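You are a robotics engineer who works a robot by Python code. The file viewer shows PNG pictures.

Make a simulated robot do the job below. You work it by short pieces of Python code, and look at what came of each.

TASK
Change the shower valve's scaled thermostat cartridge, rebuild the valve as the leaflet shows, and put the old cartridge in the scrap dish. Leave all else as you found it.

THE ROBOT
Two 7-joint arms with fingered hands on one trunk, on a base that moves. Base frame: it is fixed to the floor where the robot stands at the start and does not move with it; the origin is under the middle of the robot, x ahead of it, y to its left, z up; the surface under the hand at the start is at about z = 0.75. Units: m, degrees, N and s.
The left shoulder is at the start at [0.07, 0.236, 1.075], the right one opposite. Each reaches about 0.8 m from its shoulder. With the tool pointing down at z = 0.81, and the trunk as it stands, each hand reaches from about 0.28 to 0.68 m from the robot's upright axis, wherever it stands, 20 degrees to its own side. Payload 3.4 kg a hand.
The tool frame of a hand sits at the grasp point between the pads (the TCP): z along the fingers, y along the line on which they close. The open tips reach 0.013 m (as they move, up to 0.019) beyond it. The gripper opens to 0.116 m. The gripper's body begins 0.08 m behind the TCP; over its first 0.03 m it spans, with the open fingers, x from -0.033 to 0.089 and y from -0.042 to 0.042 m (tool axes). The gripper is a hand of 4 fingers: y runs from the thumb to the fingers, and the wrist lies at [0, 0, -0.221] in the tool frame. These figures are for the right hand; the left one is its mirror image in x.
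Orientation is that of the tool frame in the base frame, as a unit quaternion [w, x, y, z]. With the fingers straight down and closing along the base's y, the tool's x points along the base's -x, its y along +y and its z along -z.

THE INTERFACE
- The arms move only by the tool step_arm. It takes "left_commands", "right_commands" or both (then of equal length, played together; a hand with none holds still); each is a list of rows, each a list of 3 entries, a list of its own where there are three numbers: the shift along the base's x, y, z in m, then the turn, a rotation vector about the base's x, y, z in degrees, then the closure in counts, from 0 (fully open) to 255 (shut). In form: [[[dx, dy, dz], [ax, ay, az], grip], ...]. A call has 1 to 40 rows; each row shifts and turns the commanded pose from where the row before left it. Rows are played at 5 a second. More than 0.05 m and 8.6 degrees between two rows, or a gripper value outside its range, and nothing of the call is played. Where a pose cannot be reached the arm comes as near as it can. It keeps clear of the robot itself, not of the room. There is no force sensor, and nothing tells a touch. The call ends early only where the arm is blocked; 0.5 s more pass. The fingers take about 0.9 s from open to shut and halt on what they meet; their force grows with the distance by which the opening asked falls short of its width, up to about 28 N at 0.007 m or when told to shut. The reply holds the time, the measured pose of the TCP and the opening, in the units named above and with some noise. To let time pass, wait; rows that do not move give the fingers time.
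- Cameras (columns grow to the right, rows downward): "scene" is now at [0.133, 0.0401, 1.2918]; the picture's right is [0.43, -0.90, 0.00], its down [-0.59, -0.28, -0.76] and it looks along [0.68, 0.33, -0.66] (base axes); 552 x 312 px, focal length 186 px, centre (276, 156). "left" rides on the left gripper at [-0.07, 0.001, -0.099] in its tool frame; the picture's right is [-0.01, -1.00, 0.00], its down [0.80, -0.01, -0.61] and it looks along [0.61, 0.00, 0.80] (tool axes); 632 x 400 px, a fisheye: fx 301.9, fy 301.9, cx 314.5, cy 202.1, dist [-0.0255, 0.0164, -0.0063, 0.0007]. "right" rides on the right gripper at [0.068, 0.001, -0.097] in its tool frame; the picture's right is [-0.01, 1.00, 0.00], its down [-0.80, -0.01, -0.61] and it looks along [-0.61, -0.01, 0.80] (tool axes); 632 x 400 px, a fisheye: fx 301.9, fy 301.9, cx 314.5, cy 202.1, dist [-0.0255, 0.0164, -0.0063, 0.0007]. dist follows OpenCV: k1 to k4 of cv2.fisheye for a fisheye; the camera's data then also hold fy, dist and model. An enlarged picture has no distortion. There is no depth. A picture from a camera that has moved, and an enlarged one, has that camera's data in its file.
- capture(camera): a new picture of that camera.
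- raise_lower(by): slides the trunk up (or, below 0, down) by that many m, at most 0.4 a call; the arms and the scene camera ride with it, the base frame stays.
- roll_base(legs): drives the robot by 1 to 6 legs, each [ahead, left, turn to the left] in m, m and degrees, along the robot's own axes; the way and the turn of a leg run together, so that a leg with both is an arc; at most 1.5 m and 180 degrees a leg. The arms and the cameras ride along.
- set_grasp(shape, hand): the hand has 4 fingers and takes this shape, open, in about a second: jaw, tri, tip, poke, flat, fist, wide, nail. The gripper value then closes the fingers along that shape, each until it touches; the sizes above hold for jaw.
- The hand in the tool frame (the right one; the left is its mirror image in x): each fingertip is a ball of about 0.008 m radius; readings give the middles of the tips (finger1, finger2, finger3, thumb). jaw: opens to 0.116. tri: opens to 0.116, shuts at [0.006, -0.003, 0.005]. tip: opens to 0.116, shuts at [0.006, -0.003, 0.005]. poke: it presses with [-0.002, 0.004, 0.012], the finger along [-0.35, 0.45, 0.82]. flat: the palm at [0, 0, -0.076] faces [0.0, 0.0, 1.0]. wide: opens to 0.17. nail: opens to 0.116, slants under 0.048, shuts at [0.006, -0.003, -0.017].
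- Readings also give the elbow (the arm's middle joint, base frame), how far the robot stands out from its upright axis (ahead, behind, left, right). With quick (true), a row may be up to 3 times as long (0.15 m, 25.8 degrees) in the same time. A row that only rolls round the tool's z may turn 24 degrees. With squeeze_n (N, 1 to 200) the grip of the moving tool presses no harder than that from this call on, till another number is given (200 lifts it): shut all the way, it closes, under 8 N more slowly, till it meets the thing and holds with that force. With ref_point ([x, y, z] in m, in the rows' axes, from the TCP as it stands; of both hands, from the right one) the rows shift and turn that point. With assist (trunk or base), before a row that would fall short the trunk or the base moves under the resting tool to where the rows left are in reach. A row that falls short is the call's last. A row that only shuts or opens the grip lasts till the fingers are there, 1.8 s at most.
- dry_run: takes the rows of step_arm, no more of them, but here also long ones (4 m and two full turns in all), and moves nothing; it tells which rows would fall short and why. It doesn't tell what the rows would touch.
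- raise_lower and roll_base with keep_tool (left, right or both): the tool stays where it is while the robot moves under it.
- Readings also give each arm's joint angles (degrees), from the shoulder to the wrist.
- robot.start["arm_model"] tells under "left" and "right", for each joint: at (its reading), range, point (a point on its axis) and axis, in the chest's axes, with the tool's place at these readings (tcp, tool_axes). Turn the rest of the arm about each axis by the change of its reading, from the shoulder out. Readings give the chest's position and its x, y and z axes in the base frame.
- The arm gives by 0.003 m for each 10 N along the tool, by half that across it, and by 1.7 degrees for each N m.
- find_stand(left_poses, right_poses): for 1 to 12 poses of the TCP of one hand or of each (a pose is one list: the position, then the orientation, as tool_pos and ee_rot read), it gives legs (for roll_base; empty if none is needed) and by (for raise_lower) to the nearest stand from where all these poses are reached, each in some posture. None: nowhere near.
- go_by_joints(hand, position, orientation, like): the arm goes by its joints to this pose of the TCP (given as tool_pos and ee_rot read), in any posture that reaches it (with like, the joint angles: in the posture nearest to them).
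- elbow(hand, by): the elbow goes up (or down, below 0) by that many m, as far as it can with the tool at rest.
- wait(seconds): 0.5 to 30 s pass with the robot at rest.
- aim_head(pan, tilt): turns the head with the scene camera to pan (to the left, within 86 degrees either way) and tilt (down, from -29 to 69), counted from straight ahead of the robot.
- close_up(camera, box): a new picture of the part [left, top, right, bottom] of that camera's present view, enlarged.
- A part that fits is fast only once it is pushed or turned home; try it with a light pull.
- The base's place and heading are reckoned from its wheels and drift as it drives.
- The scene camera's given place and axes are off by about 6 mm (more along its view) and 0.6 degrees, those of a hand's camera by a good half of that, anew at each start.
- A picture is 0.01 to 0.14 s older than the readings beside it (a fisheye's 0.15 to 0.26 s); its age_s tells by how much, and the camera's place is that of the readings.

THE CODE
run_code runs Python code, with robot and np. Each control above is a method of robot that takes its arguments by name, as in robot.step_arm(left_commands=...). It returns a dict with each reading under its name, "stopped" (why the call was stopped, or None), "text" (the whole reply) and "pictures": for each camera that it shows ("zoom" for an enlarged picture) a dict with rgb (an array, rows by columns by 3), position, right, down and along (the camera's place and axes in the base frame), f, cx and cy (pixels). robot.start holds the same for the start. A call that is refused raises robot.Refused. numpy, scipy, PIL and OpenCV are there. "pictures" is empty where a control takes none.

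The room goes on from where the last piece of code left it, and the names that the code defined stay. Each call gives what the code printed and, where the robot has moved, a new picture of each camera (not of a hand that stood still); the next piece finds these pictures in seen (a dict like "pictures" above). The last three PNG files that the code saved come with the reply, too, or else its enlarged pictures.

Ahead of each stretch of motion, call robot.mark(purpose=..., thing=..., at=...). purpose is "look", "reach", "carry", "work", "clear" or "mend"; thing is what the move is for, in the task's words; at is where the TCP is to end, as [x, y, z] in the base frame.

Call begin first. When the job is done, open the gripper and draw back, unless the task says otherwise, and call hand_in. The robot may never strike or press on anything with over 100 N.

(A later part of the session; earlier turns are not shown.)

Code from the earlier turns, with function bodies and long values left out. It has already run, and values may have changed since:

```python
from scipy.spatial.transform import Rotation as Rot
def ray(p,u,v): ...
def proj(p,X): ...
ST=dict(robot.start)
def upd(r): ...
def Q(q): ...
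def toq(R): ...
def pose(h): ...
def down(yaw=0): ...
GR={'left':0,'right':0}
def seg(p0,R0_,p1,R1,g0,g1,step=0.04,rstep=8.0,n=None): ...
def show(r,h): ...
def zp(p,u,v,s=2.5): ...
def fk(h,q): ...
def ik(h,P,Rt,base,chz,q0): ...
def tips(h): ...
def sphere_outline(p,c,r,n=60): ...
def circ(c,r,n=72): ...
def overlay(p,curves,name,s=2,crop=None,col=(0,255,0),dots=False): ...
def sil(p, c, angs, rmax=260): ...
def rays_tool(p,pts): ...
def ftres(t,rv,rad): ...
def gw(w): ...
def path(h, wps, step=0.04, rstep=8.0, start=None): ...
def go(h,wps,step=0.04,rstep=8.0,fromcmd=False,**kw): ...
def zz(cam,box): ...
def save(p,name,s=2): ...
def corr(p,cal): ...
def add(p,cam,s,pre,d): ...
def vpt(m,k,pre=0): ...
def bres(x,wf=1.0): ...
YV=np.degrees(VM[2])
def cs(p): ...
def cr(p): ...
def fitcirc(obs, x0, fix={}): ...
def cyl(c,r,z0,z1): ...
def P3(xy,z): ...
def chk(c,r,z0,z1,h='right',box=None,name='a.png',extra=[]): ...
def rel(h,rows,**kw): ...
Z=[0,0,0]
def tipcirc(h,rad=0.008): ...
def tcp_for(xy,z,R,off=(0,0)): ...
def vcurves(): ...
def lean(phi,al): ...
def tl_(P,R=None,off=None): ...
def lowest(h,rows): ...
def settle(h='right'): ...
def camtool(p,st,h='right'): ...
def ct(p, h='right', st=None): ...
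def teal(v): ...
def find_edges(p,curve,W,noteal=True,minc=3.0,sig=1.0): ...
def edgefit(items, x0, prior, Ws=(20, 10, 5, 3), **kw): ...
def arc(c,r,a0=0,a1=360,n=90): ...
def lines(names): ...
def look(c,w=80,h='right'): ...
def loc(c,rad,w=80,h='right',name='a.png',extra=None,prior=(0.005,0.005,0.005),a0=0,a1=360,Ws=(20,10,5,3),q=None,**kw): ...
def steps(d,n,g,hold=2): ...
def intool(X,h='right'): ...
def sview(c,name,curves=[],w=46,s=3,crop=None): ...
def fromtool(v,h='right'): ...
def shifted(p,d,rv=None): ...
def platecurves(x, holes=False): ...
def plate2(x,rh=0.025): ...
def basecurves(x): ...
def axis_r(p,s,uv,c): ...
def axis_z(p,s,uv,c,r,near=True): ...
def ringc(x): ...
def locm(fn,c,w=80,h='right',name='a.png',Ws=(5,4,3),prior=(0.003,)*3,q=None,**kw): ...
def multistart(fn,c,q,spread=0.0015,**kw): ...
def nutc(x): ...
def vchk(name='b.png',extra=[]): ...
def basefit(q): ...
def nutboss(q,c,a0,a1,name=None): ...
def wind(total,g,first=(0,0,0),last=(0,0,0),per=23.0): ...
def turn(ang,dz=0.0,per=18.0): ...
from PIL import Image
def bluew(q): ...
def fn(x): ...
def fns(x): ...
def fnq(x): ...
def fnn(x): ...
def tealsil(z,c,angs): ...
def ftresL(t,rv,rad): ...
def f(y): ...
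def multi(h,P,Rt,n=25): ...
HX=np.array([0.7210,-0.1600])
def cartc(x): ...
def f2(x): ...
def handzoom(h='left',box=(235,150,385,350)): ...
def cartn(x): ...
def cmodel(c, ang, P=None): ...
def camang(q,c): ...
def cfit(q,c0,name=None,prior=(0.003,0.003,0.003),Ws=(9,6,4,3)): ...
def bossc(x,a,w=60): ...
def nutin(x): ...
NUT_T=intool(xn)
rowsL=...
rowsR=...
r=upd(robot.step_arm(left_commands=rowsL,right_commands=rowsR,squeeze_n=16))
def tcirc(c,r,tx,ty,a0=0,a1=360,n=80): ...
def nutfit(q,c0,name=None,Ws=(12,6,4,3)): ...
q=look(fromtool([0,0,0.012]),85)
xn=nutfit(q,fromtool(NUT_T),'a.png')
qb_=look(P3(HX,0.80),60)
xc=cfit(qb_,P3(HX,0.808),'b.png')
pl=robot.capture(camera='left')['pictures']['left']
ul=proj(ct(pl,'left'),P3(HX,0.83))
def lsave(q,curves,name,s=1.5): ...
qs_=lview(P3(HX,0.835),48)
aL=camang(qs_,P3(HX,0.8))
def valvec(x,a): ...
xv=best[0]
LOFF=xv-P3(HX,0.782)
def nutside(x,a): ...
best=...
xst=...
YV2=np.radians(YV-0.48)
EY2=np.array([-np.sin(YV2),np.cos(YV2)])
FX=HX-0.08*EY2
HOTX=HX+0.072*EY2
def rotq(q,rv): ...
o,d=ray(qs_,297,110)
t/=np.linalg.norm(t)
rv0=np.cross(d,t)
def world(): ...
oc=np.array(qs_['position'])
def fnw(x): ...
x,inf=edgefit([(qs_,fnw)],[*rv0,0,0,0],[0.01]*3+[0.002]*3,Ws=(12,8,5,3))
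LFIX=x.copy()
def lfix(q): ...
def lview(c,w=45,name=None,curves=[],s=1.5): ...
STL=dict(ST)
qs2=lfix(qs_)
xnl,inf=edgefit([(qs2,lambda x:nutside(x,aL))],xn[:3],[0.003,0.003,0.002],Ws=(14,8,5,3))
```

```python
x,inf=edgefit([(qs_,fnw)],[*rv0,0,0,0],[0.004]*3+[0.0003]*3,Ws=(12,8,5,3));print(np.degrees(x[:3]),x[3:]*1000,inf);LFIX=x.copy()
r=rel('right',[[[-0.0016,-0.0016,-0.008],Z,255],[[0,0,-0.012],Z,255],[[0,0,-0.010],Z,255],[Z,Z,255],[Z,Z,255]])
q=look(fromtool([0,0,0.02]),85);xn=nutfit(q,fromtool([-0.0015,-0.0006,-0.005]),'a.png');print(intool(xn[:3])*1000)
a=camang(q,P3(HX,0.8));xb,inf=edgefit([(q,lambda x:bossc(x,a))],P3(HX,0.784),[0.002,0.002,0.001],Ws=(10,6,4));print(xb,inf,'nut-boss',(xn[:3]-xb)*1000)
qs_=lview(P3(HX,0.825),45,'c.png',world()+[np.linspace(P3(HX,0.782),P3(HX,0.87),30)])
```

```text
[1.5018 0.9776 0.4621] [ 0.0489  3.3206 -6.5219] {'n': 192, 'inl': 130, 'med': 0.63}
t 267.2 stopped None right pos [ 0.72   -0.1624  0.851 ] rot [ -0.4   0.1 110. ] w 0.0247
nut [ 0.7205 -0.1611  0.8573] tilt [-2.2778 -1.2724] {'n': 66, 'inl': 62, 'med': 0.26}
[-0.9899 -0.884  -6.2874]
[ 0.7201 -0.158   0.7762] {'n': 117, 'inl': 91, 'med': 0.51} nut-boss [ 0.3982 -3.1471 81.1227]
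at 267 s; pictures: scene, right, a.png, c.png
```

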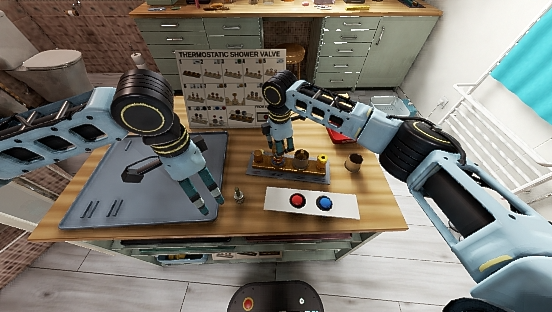

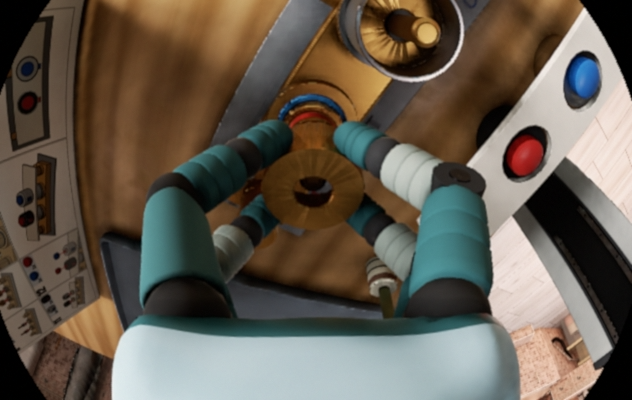

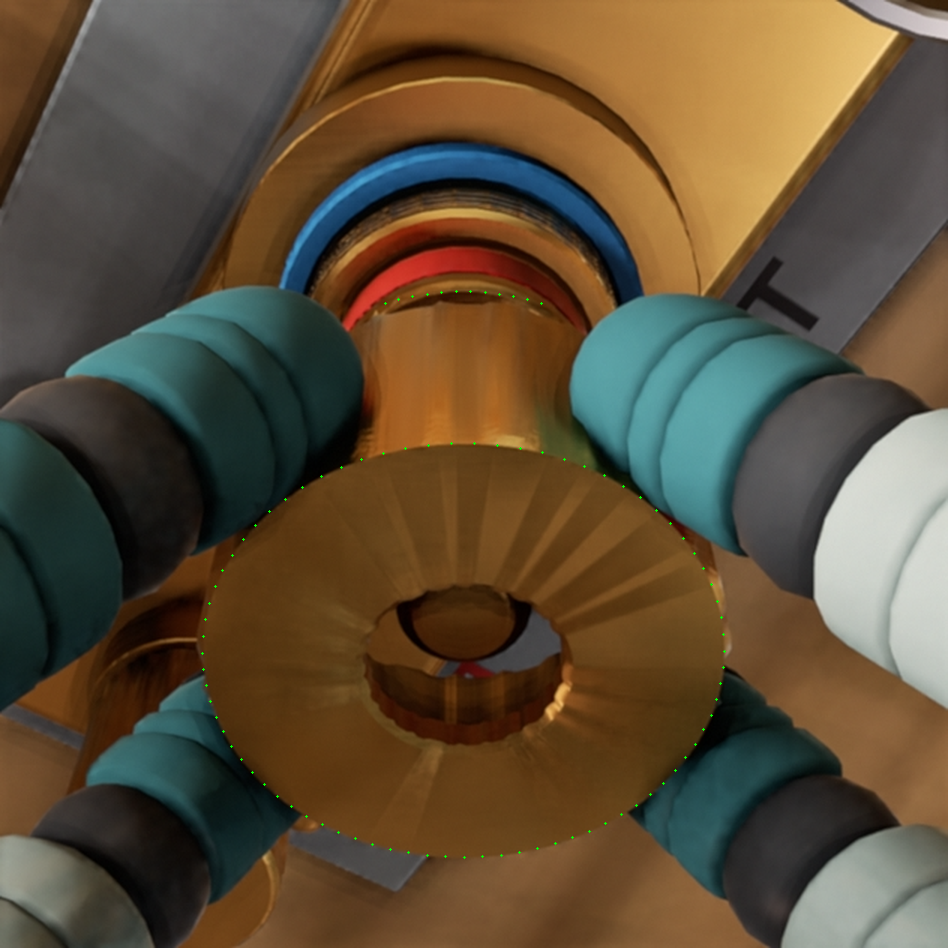

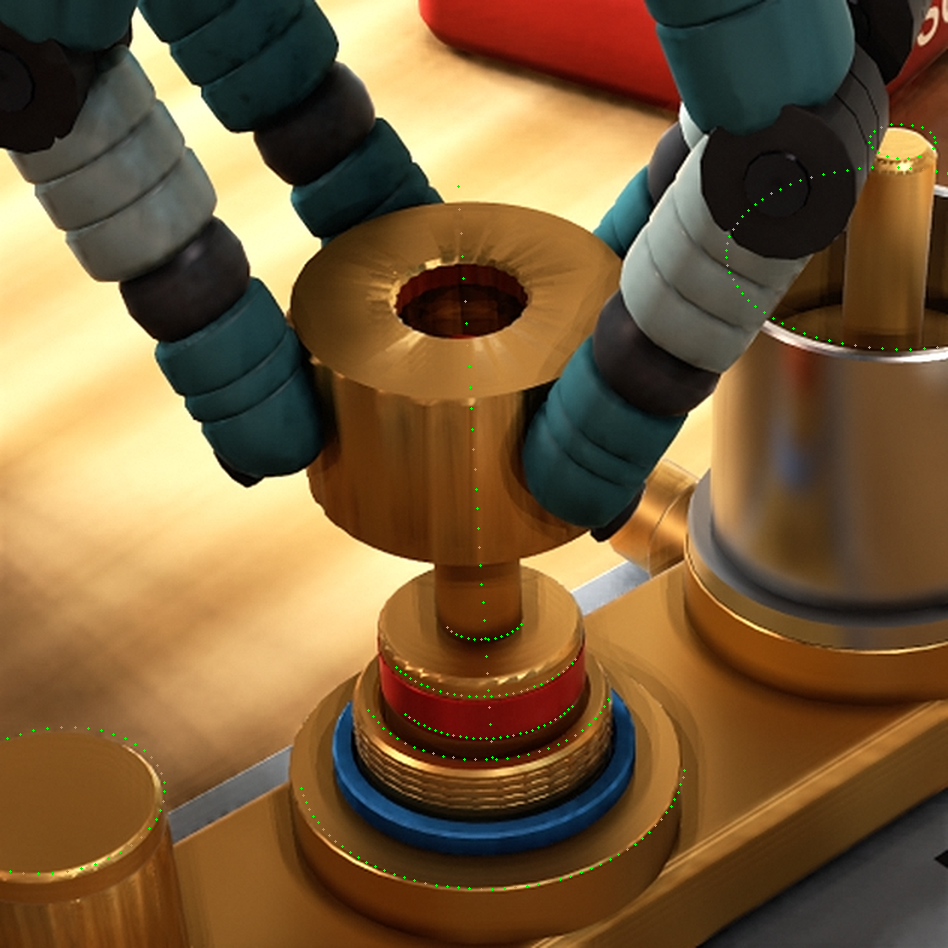

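```python
r=rel('right',[[[0.0003,0.0008,-0.003],Z,255]]+[[[0,0,-0.003],Z,255]]*3+[[[0,0,-0.006],Z,255]]*3+[[Z,Z,255]]*2)
q=look(fromtool([0,0,0.008]),85);xn=nutfit(q,fromtool([-0.001,-0.0008,-0.006]),'a.png');print(intool(xn[:3])*1000)
qs_=lview(P3(HX,0.815),40,'c.png',[np.linspace(P3(HX,0.782),P3(HX,0.86),30)])
```

```text
t 269.1 stopped None right pos [ 0.7212 -0.1608  0.8201] rot [ -0.5  -0.  110. ] w 0.0247
nut [ 0.7216 -0.1595  0.8262] tilt [-2.1435 -1.364 ] {'n': 64, 'inl': 56, 'med': 0.26}
[-1.0586 -0.8884 -6.1142]
at 269 s; pictures: scene, right, a.png, c.png
```

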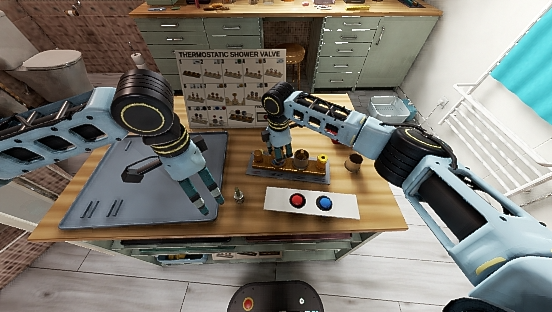

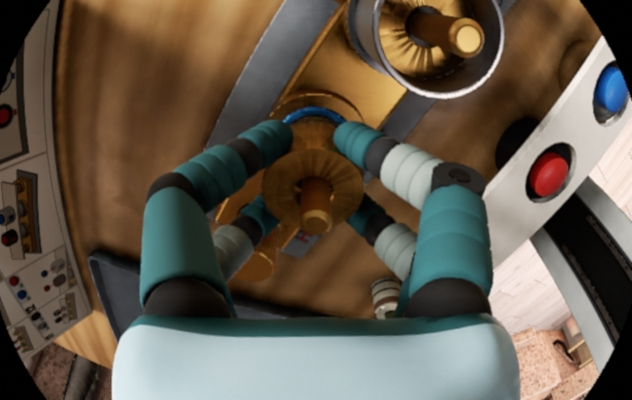

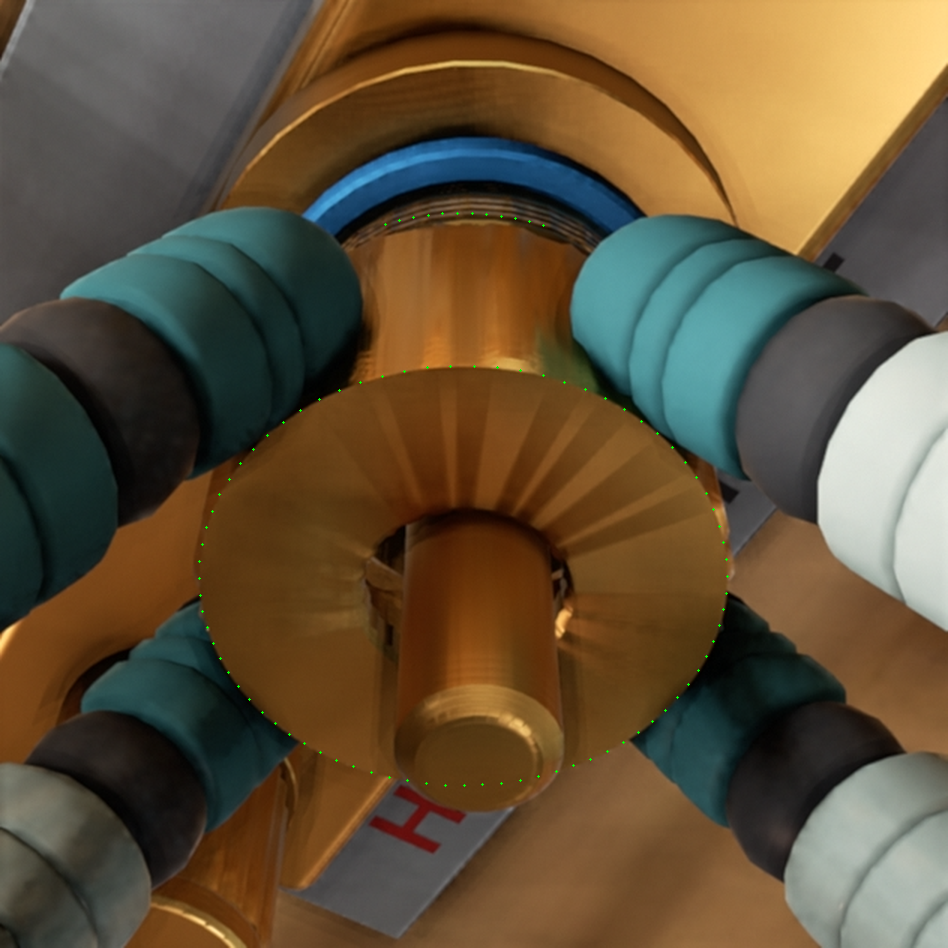

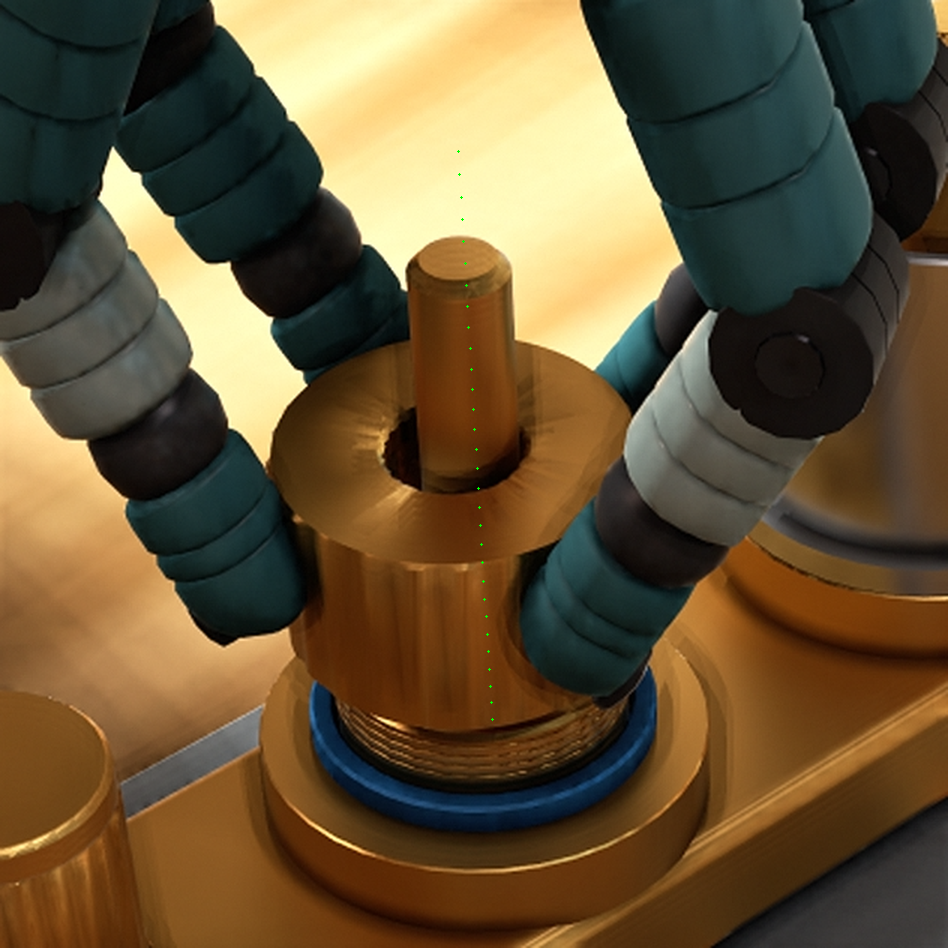

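```python
r=rel('right',[[[-0.0008,-0.0010,-0.001],Z,255]]+[[[0,0,-0.002],Z,255]]*3+[[[0,0,-0.001],Z,255]]+[[Z,Z,255]]*2)
q=look(P3(HX,0.80),80);print(bluew(q));xn=nutfit(q,fromtool([-0.001,-0.0008,-0.006]),'a.png');print(intool(xn[:3])*1000)
qs_=lview(P3(HX,0.815),40,'c.png',[np.linspace(P3(HX,0.782),P3(HX,0.86),30)]);qN0=qs_
```

```text
t 270.6 stopped None right pos [ 0.7204 -0.1614  0.8132] rot [ -0.1  -0.1 110.1] w 0.0246
(319, np.float64(127.0), np.float64(26.928571428571427), np.int64(24), np.int64(29), 1101.7)
nut [ 0.7213 -0.1612  0.8207] tilt [-0.9926 -0.7781] {'n': 61, 'inl': 47, 'med': 0.41}
[ 0.118  -0.9464 -7.4561]
at 271 s; pictures: scene, right, a.png, c.png
```

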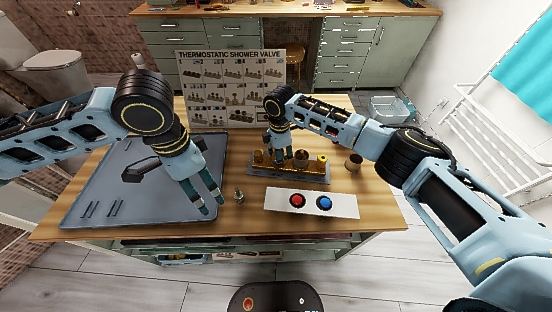

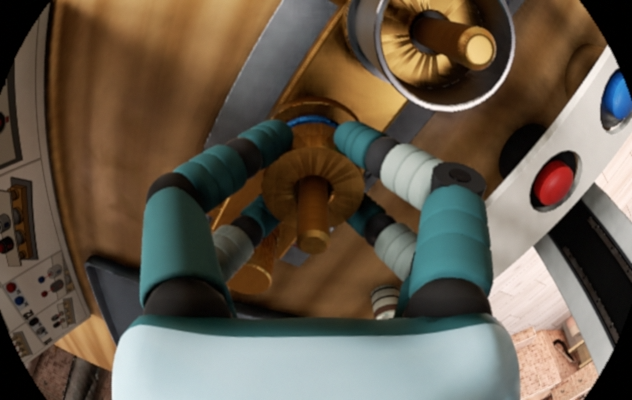

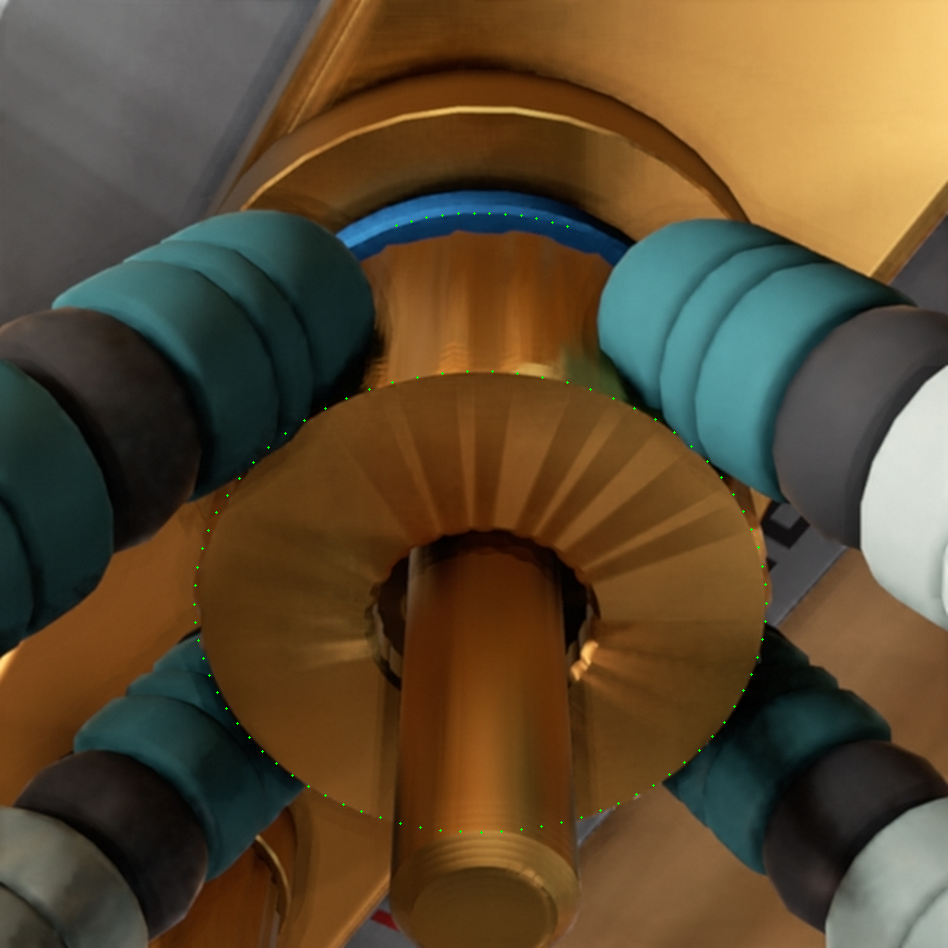

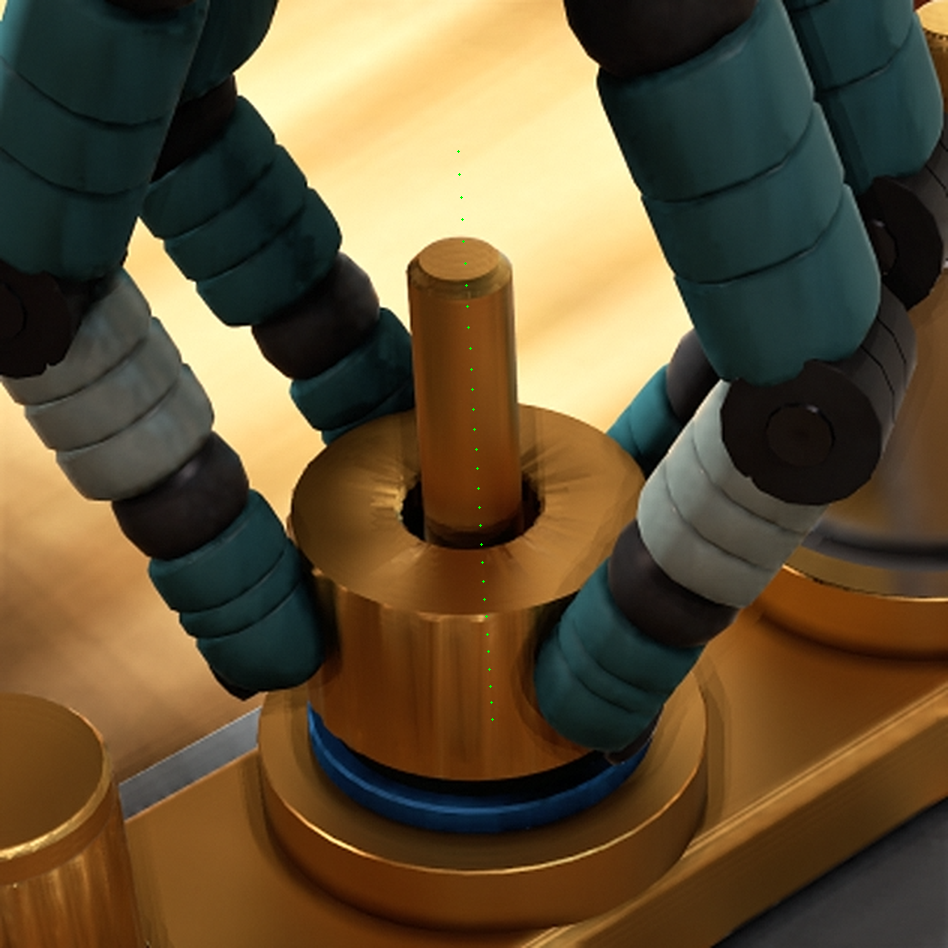

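```python
robot.mark(purpose='work',thing='HEAT nut',at=[*HX,0.811])
TIGHT=0
def turnc(ang,dz,off=None,per=8.0):
    # turn about the nut's axis (off: from the TCP, base axes)
    n=int(np.ceil(abs(ang)/per));kw={} if off is None else dict(ref_point=[float(off[0]),float(off[1]),0])
    return rel('right',[[[0,0,dz/n],[0,0,ang/n],255]]*n,**kw)
off=pose('right')[1].apply([-0.0004,-0.0008,0])
r=turnc(-310,-0.0018,off,8.4);TIGHT+=310
r=rel('right',[[Z,Z,255]])
print(ST['right_joint angles'],ST["right joints allow a turn about the tool's z of"])
q=look(P3(HX,0.80),80);print(bluew(q));Image.fromarray(q['rgb']).save('a.png')
qs_=lview(P3(HX,0.815),40);Image.fromarray(np.hstack([qN0['rgb'][::-1,::-1],qs_['rgb'][::-1,::-1]])).resize((1896,948),Image.LANCZOS).save('c.png')
```

```text
t 278.6 stopped None right pos [ 0.7218 -0.1621  0.8116] rot [ -0.    0.2 159.9] w 0.0242
t 278.8 stopped None right pos [ 0.7218 -0.1621  0.8116] rot [ -0.    0.2 159.7] w 0.0242
[51.3, -1.4, -41.7, 65.0, 31.8, -105.7, 147.7] [40.0, -330.0]
(322, np.float64(121.0), np.float64(23.728571428571428), np.int64(22), np.int64(26), 1104.3)
at 279 s; pictures: scene, right, a.png, c.png
```

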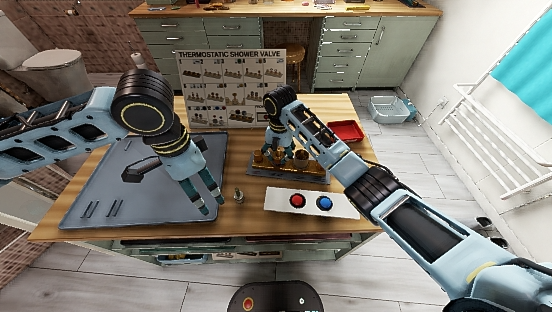

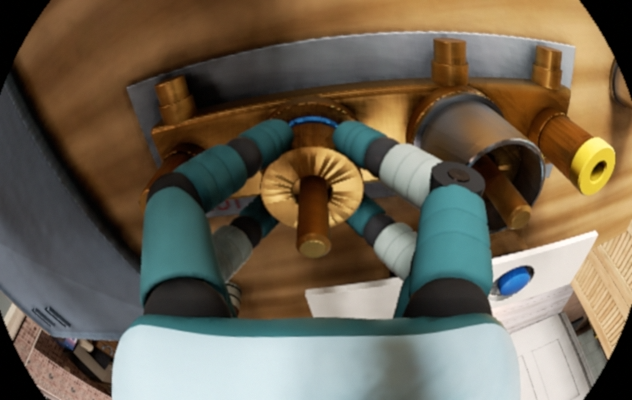

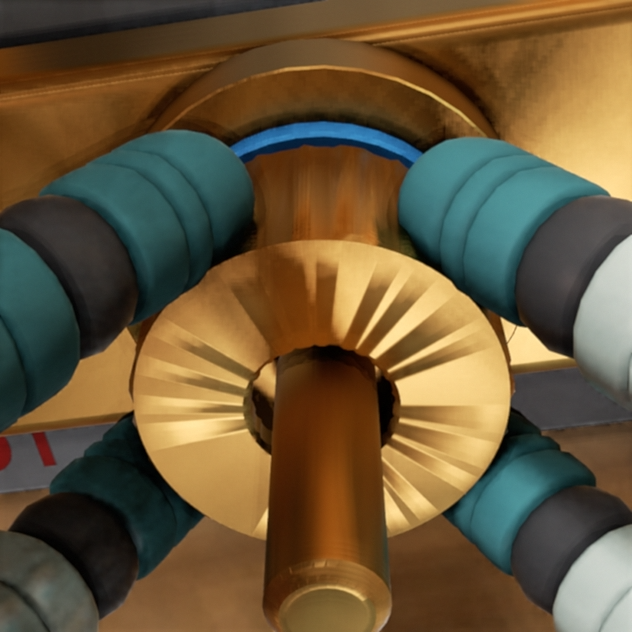

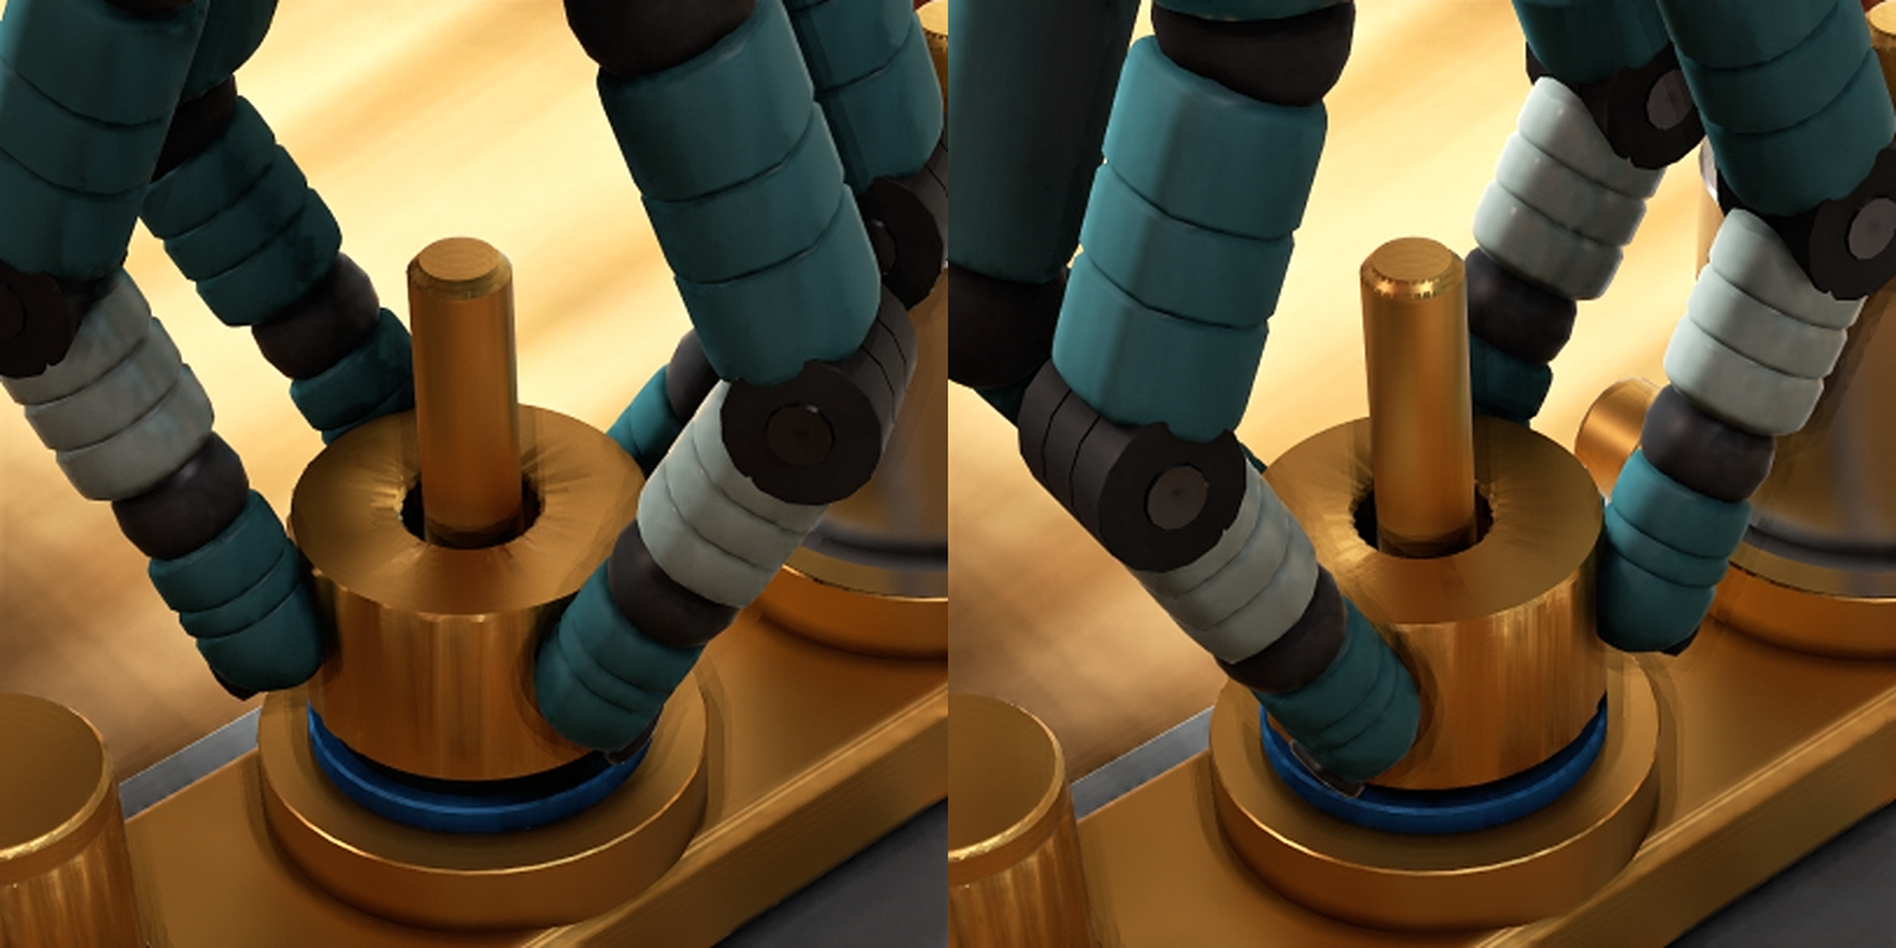

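```python
def regrip_wind(total,znut,dz_first=0.001):
    g=gw(0.039)
    rel('right',[[[0,0,dz_first],Z,255],[Z,Z,g]]+wind(total,g)+[[Z,Z,g]]*2)
    print(ST['right_joint angles'],ST["right joints allow a turn about the tool's z of"])
    x,q=loc([HX[0],HX[1],znut+0.002],0.0212,80,Ws=(10,5,3),prior=(0.003,0.003,0.001))
    print('in tool',intool(x)*1000);return x
robot.mark(purpose='reach',thing='HEAT nut',at=[*HX,0.811])
x=regrip_wind(312,0.8152)
```

```text
t 283.5 stopped None right pos [ 0.7203 -0.1622  0.8145] rot [ -0.8  -0.  112.2] w 0.0403
[71.2, 10.6, -78.1, 66.0, 69.0, -89.6, -150.6] [350.0, -20.0]
loc [ 0.7203 -0.1609  0.819 ] {'n': 74, 'inl': 60, 'med': 0.53}
in tool [-1.1484 -0.527  -4.4727]
at 284 s; pictures: scene, right, a.png
```

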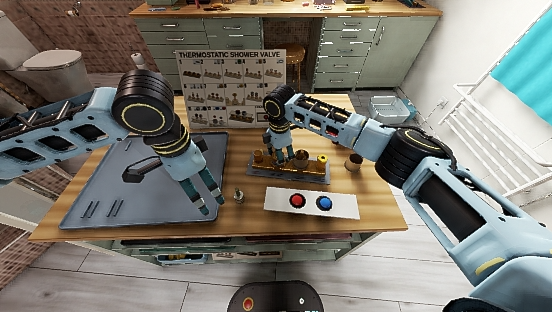

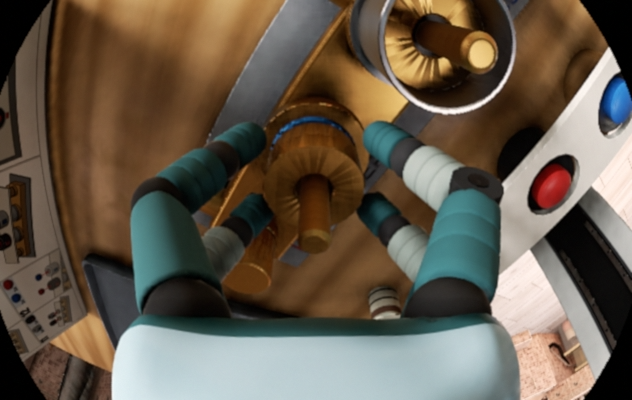

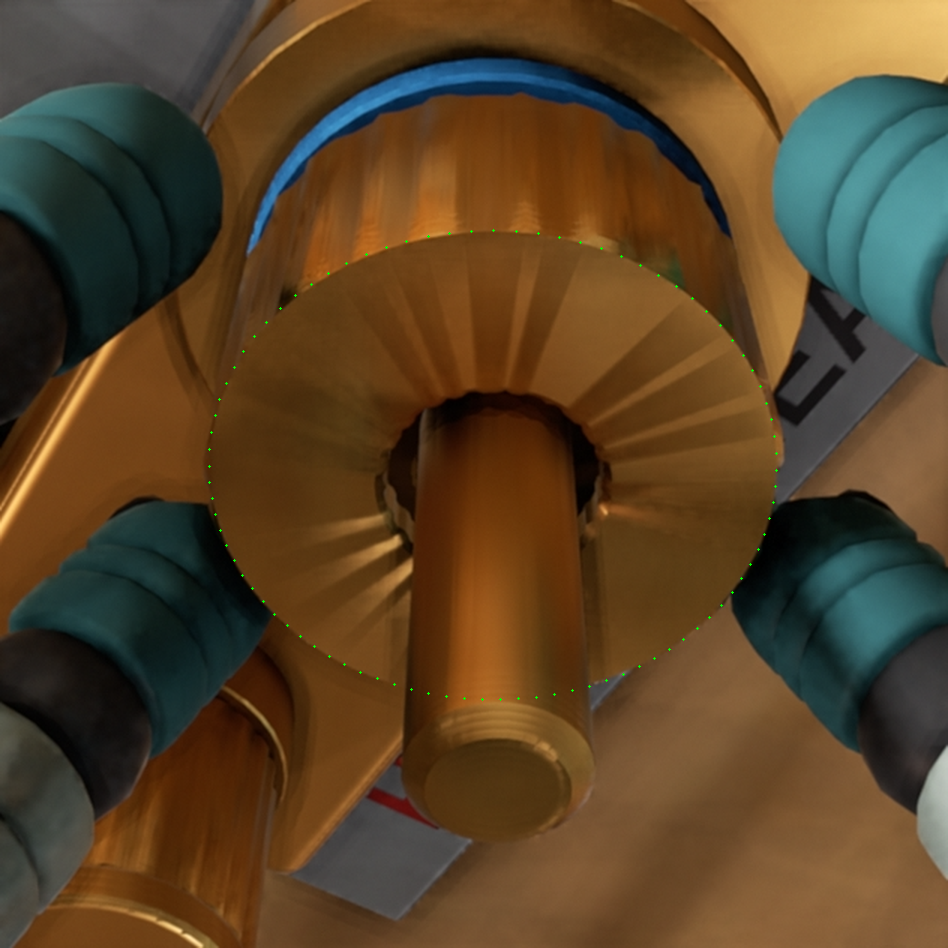

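```python
def stroke(x,ang,dz0,dz):
    p,R=pose('right');g=gw(0.039);d=np.array([(x[0]-p[0])*0.7,(x[1]-p[1])*0.7,dz0])
    rel('right',[[d.tolist(),Z,g],[Z,Z,255]],squeeze_n=16)
    t=np.array(ST['right_fingertips']);print('tips mean',t.mean(0)*1000)
    robot.mark(purpose='work',thing='HEAT nut',at=[*HX,float(p[2]+dz0+dz)])
    n=int(np.ceil((abs(ang)-16)/18));s=np.sign(ang)
    rel('right',[[[0,0,dz/2],[0,0,8*s],255]]+[[Z,[0,0,(ang-16*s)/n],255]]*(n//2)+[[[0,0,dz/2],[0,0,8*s],255]]+[[Z,[0,0,(ang-16*s)/n],255]]*(n-n//2)+[[Z,Z,255]])
stroke(x,-320,-0.001,-0.0013);TIGHT+=320
print(TIGHT,ST['right_joint angles'],ST["right joints allow a turn about the tool's z of"])
q=look(P3(HX,0.80),80);print(bluew(q));Image.fromarray(q['rgb']).save('a.png')
qN1=qs_;qs_=lview(P3(HX,0.815),40);Image.fromarray(np.hstack([qN1['rgb'][::-1,::-1],qs_['rgb'][::-1,::-1]])).resize((1896,948),Image.LANCZOS).save('c.png')
```

```text
t 285.3 stopped None right pos [ 0.7219 -0.1603  0.8136] rot [ -0.7  -0.1 112. ] w 0.025
tips mean [-0.05   0.175  4.1  ]
t 289.8 stopped None right pos [ 0.7215 -0.1607  0.8106] rot [ -0.   -0.6 152. ] w 0.025
630 [50.5, -1.8, -40.5, 65.4, 30.5, -105.7, 155.0] [30.0, -340.0]
(318, np.float64(116.0), np.float64(19.67142857142857), np.int64(17), np.int64(21), 1103.4)
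at 290 s; pictures: scene, right, a.png, c.png
```

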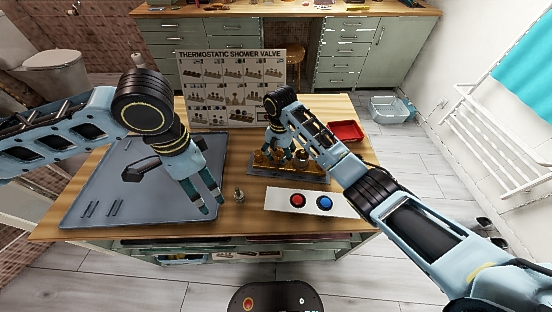

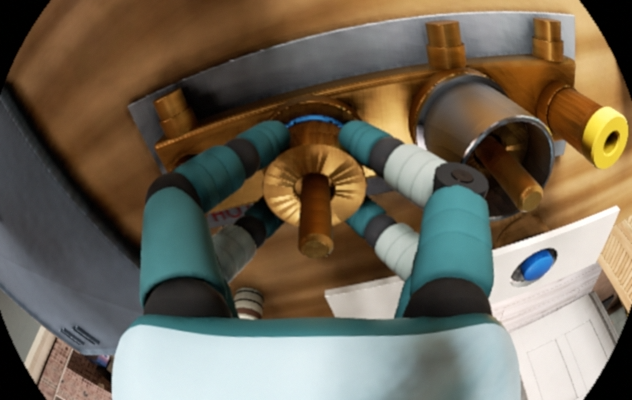

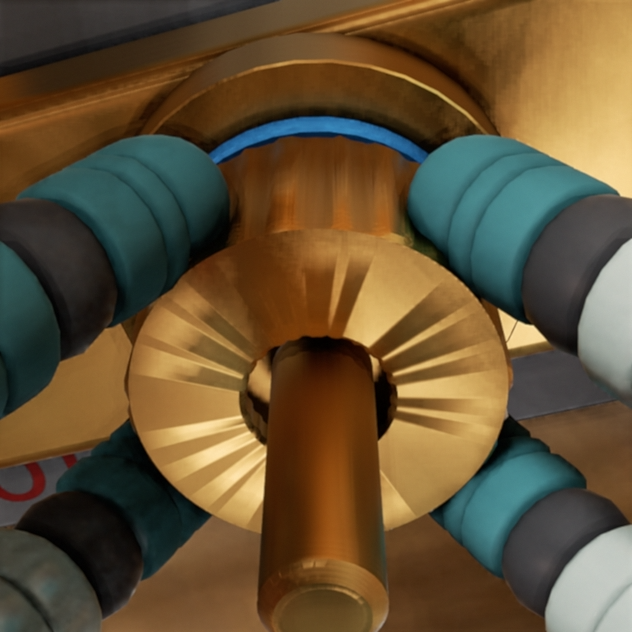

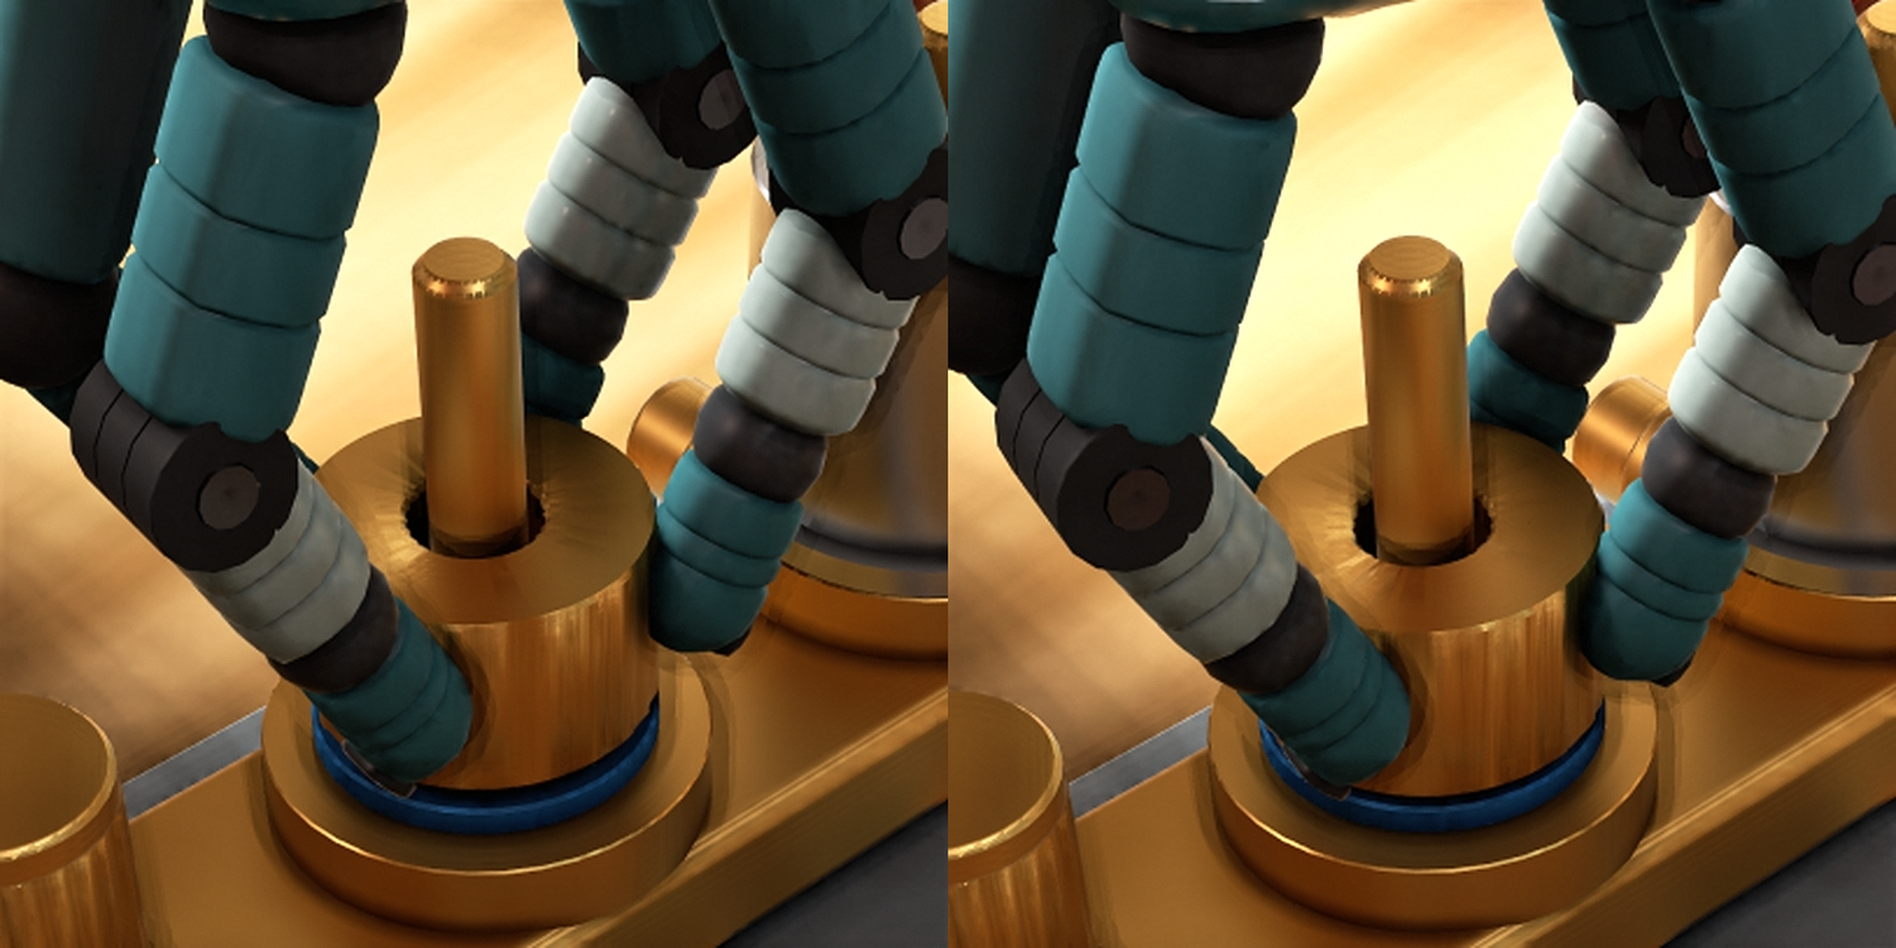

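```python
robot.mark(purpose='reach',thing='HEAT nut',at=[*HX,0.811])
x=regrip_wind(305,0.8139,0.0003)
assert np.linalg.norm(intool(x)[:2])<0.003
stroke(x,-300,float(np.clip(0.8115-pose('right')[0][2],-0.003,0.003)),-0.0012);TIGHT+=300
print(TIGHT,ST['right_joint angles'],ST["right joints allow a turn about the tool's z of"])
q=look(P3(HX,0.80),80);print(bluew(q));Image.fromarray(q['rgb']).save('a.png')
qN2=qs_;qs_=lview(P3(HX,0.815),40);Image.fromarray(np.hstack([qN2['rgb'][::-1,::-1],qs_['rgb'][::-1,::-1]])).resize((1896,948),Image.LANCZOS).save('c.png')
```

```text
t 294.3 stopped None right pos [ 0.721  -0.1614  0.8121] rot [-0.4  0.3 97.4] w 0.0395
[70.2, 9.9, -76.8, 65.1, 67.9, -90.3, -136.5] [330.0, -30.0]
loc [ 0.7213 -0.1613  0.8175] {'n': 68, 'inl': 63, 'med': 0.25}
in tool [-0.0433 -0.2941 -5.3628]
t 296.3 stopped None right pos [ 0.7197 -0.1632  0.8109] rot [-0.3  0.4 97.1] w 0.0256
tips mean [0.1  0.45 3.75]
t 300.6 stopped None right pos [ 0.7211 -0.1615  0.8105] rot [ -0.3  -0.3 157.3] w 0.0251
930 [51.5, -0.9, -42.8, 65.1, 32.8, -105.0, 150.9] [30.0, -330.0]
(325, np.float64(127.0), np.float64(16.885714285714286), np.int64(14), np.int64(18), 1103.4)
at 301 s; pictures: scene, right, a.png, c.png
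```

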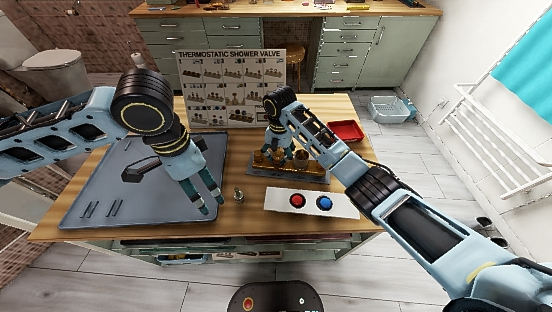

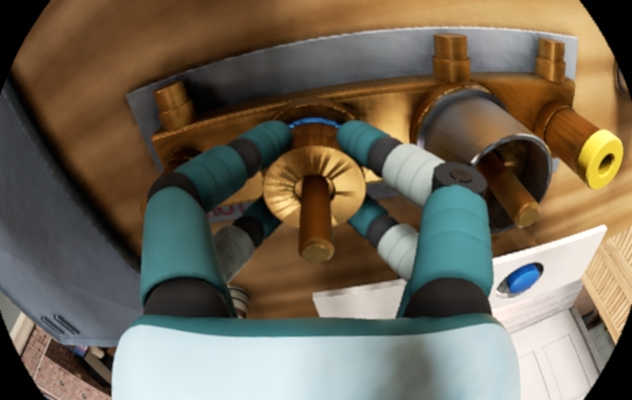

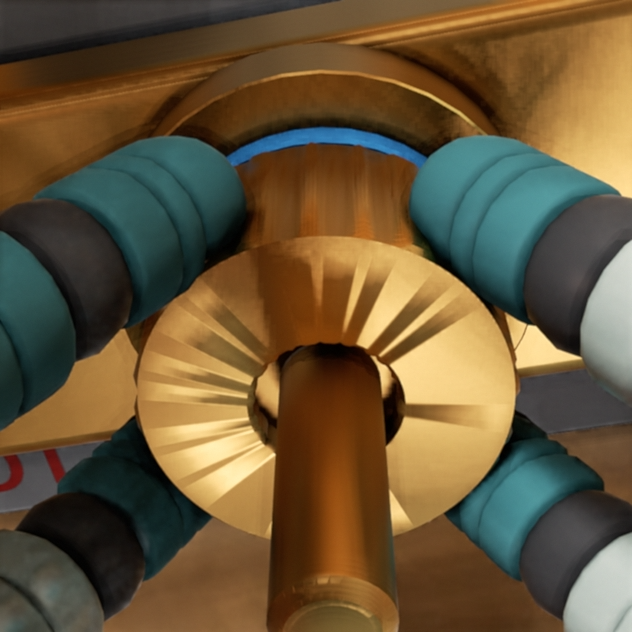

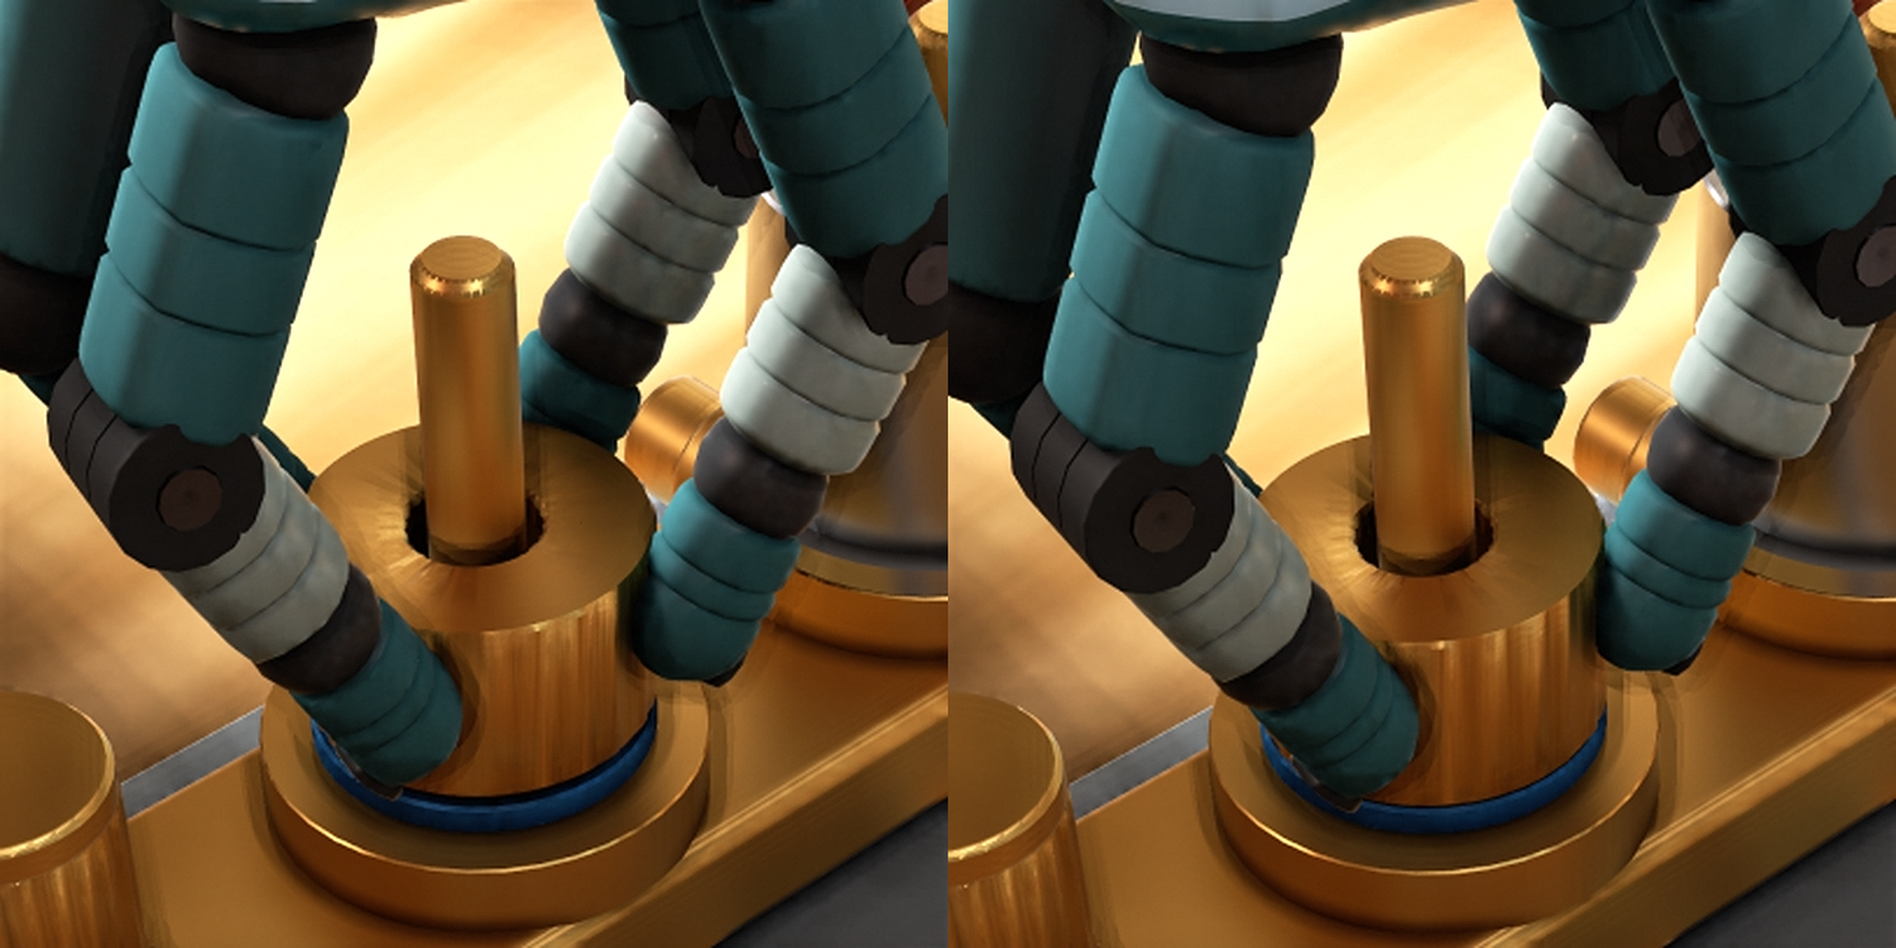

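```python
robot.mark(purpose='reach',thing='HEAT nut',at=[*HX,0.811])
x=regrip_wind(270,0.8126,0.0003)
assert np.linalg.norm(intool(x)[:2])<0.003
stroke(x,-110,float(np.clip(0.8110-pose('right')[0][2],-0.003,0.003)),-0.0005);TIGHT+=110
def yawof(h='right'):
    v=pose(h)[1].apply([-1,0,0]);return float(np.degrees(np.arctan2(v[1],v[0])))
def nutpic():
    return ct(zz('right',[254,110,374,230]))
r=rel('right',[[Z,Z,255]])
Y0=yawof();print(TIGHT,Y0,ST['right_fingertips'])
n0=nutpic();Image.fromarray(n0['rgb']).resize((948,948)).save('a.png')
qN3=qs_;qs_=lview(P3(HX,0.815),40);Image.fromarray(np.hstack([qN3['rgb'][::-1,::-1],qs_['rgb'][::-1,::-1]])).resize((1896,948),Image.LANCZOS).save('c.png')
```

```text
t 305.3 stopped None right pos [ 0.7225 -0.162   0.8109] rot [-0.4  0.1 67.2] w 0.0399
[68.8, 9.3, -74.5, 64.6, 65.7, -91.3, -107.0] [300.0, -60.0]
loc [ 0.7213 -0.1625  0.8164] {'n': 76, 'inl': 72, 'med': 0.3}
in tool [ 0.9476  0.8745 -5.5326]
t 306.6 stopped None right pos [ 0.7212 -0.1613  0.8107] rot [-0.4  0.2 67.2] w 0.025
tips mean [-0.075  0.5    3.8  ]
t 308.9 stopped None right pos [ 0.7194 -0.16    0.8104] rot [ -0.2   0.6 -43.1] w 0.0239
t 309.1 stopped None right pos [ 0.7194 -0.16    0.8104] rot [ -0.2   0.6 -43.1] w 0.0239
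1040 -43.07238921074921 [[0.0193, 0.0179, 0.004], [-0.0189, 0.0207, 0.0043], [-0.0188, -0.0191, 0.0029], [0.0192, -0.0174, 0.0045]]
at 309 s; pictures: scene, right, a.png, c.png
```

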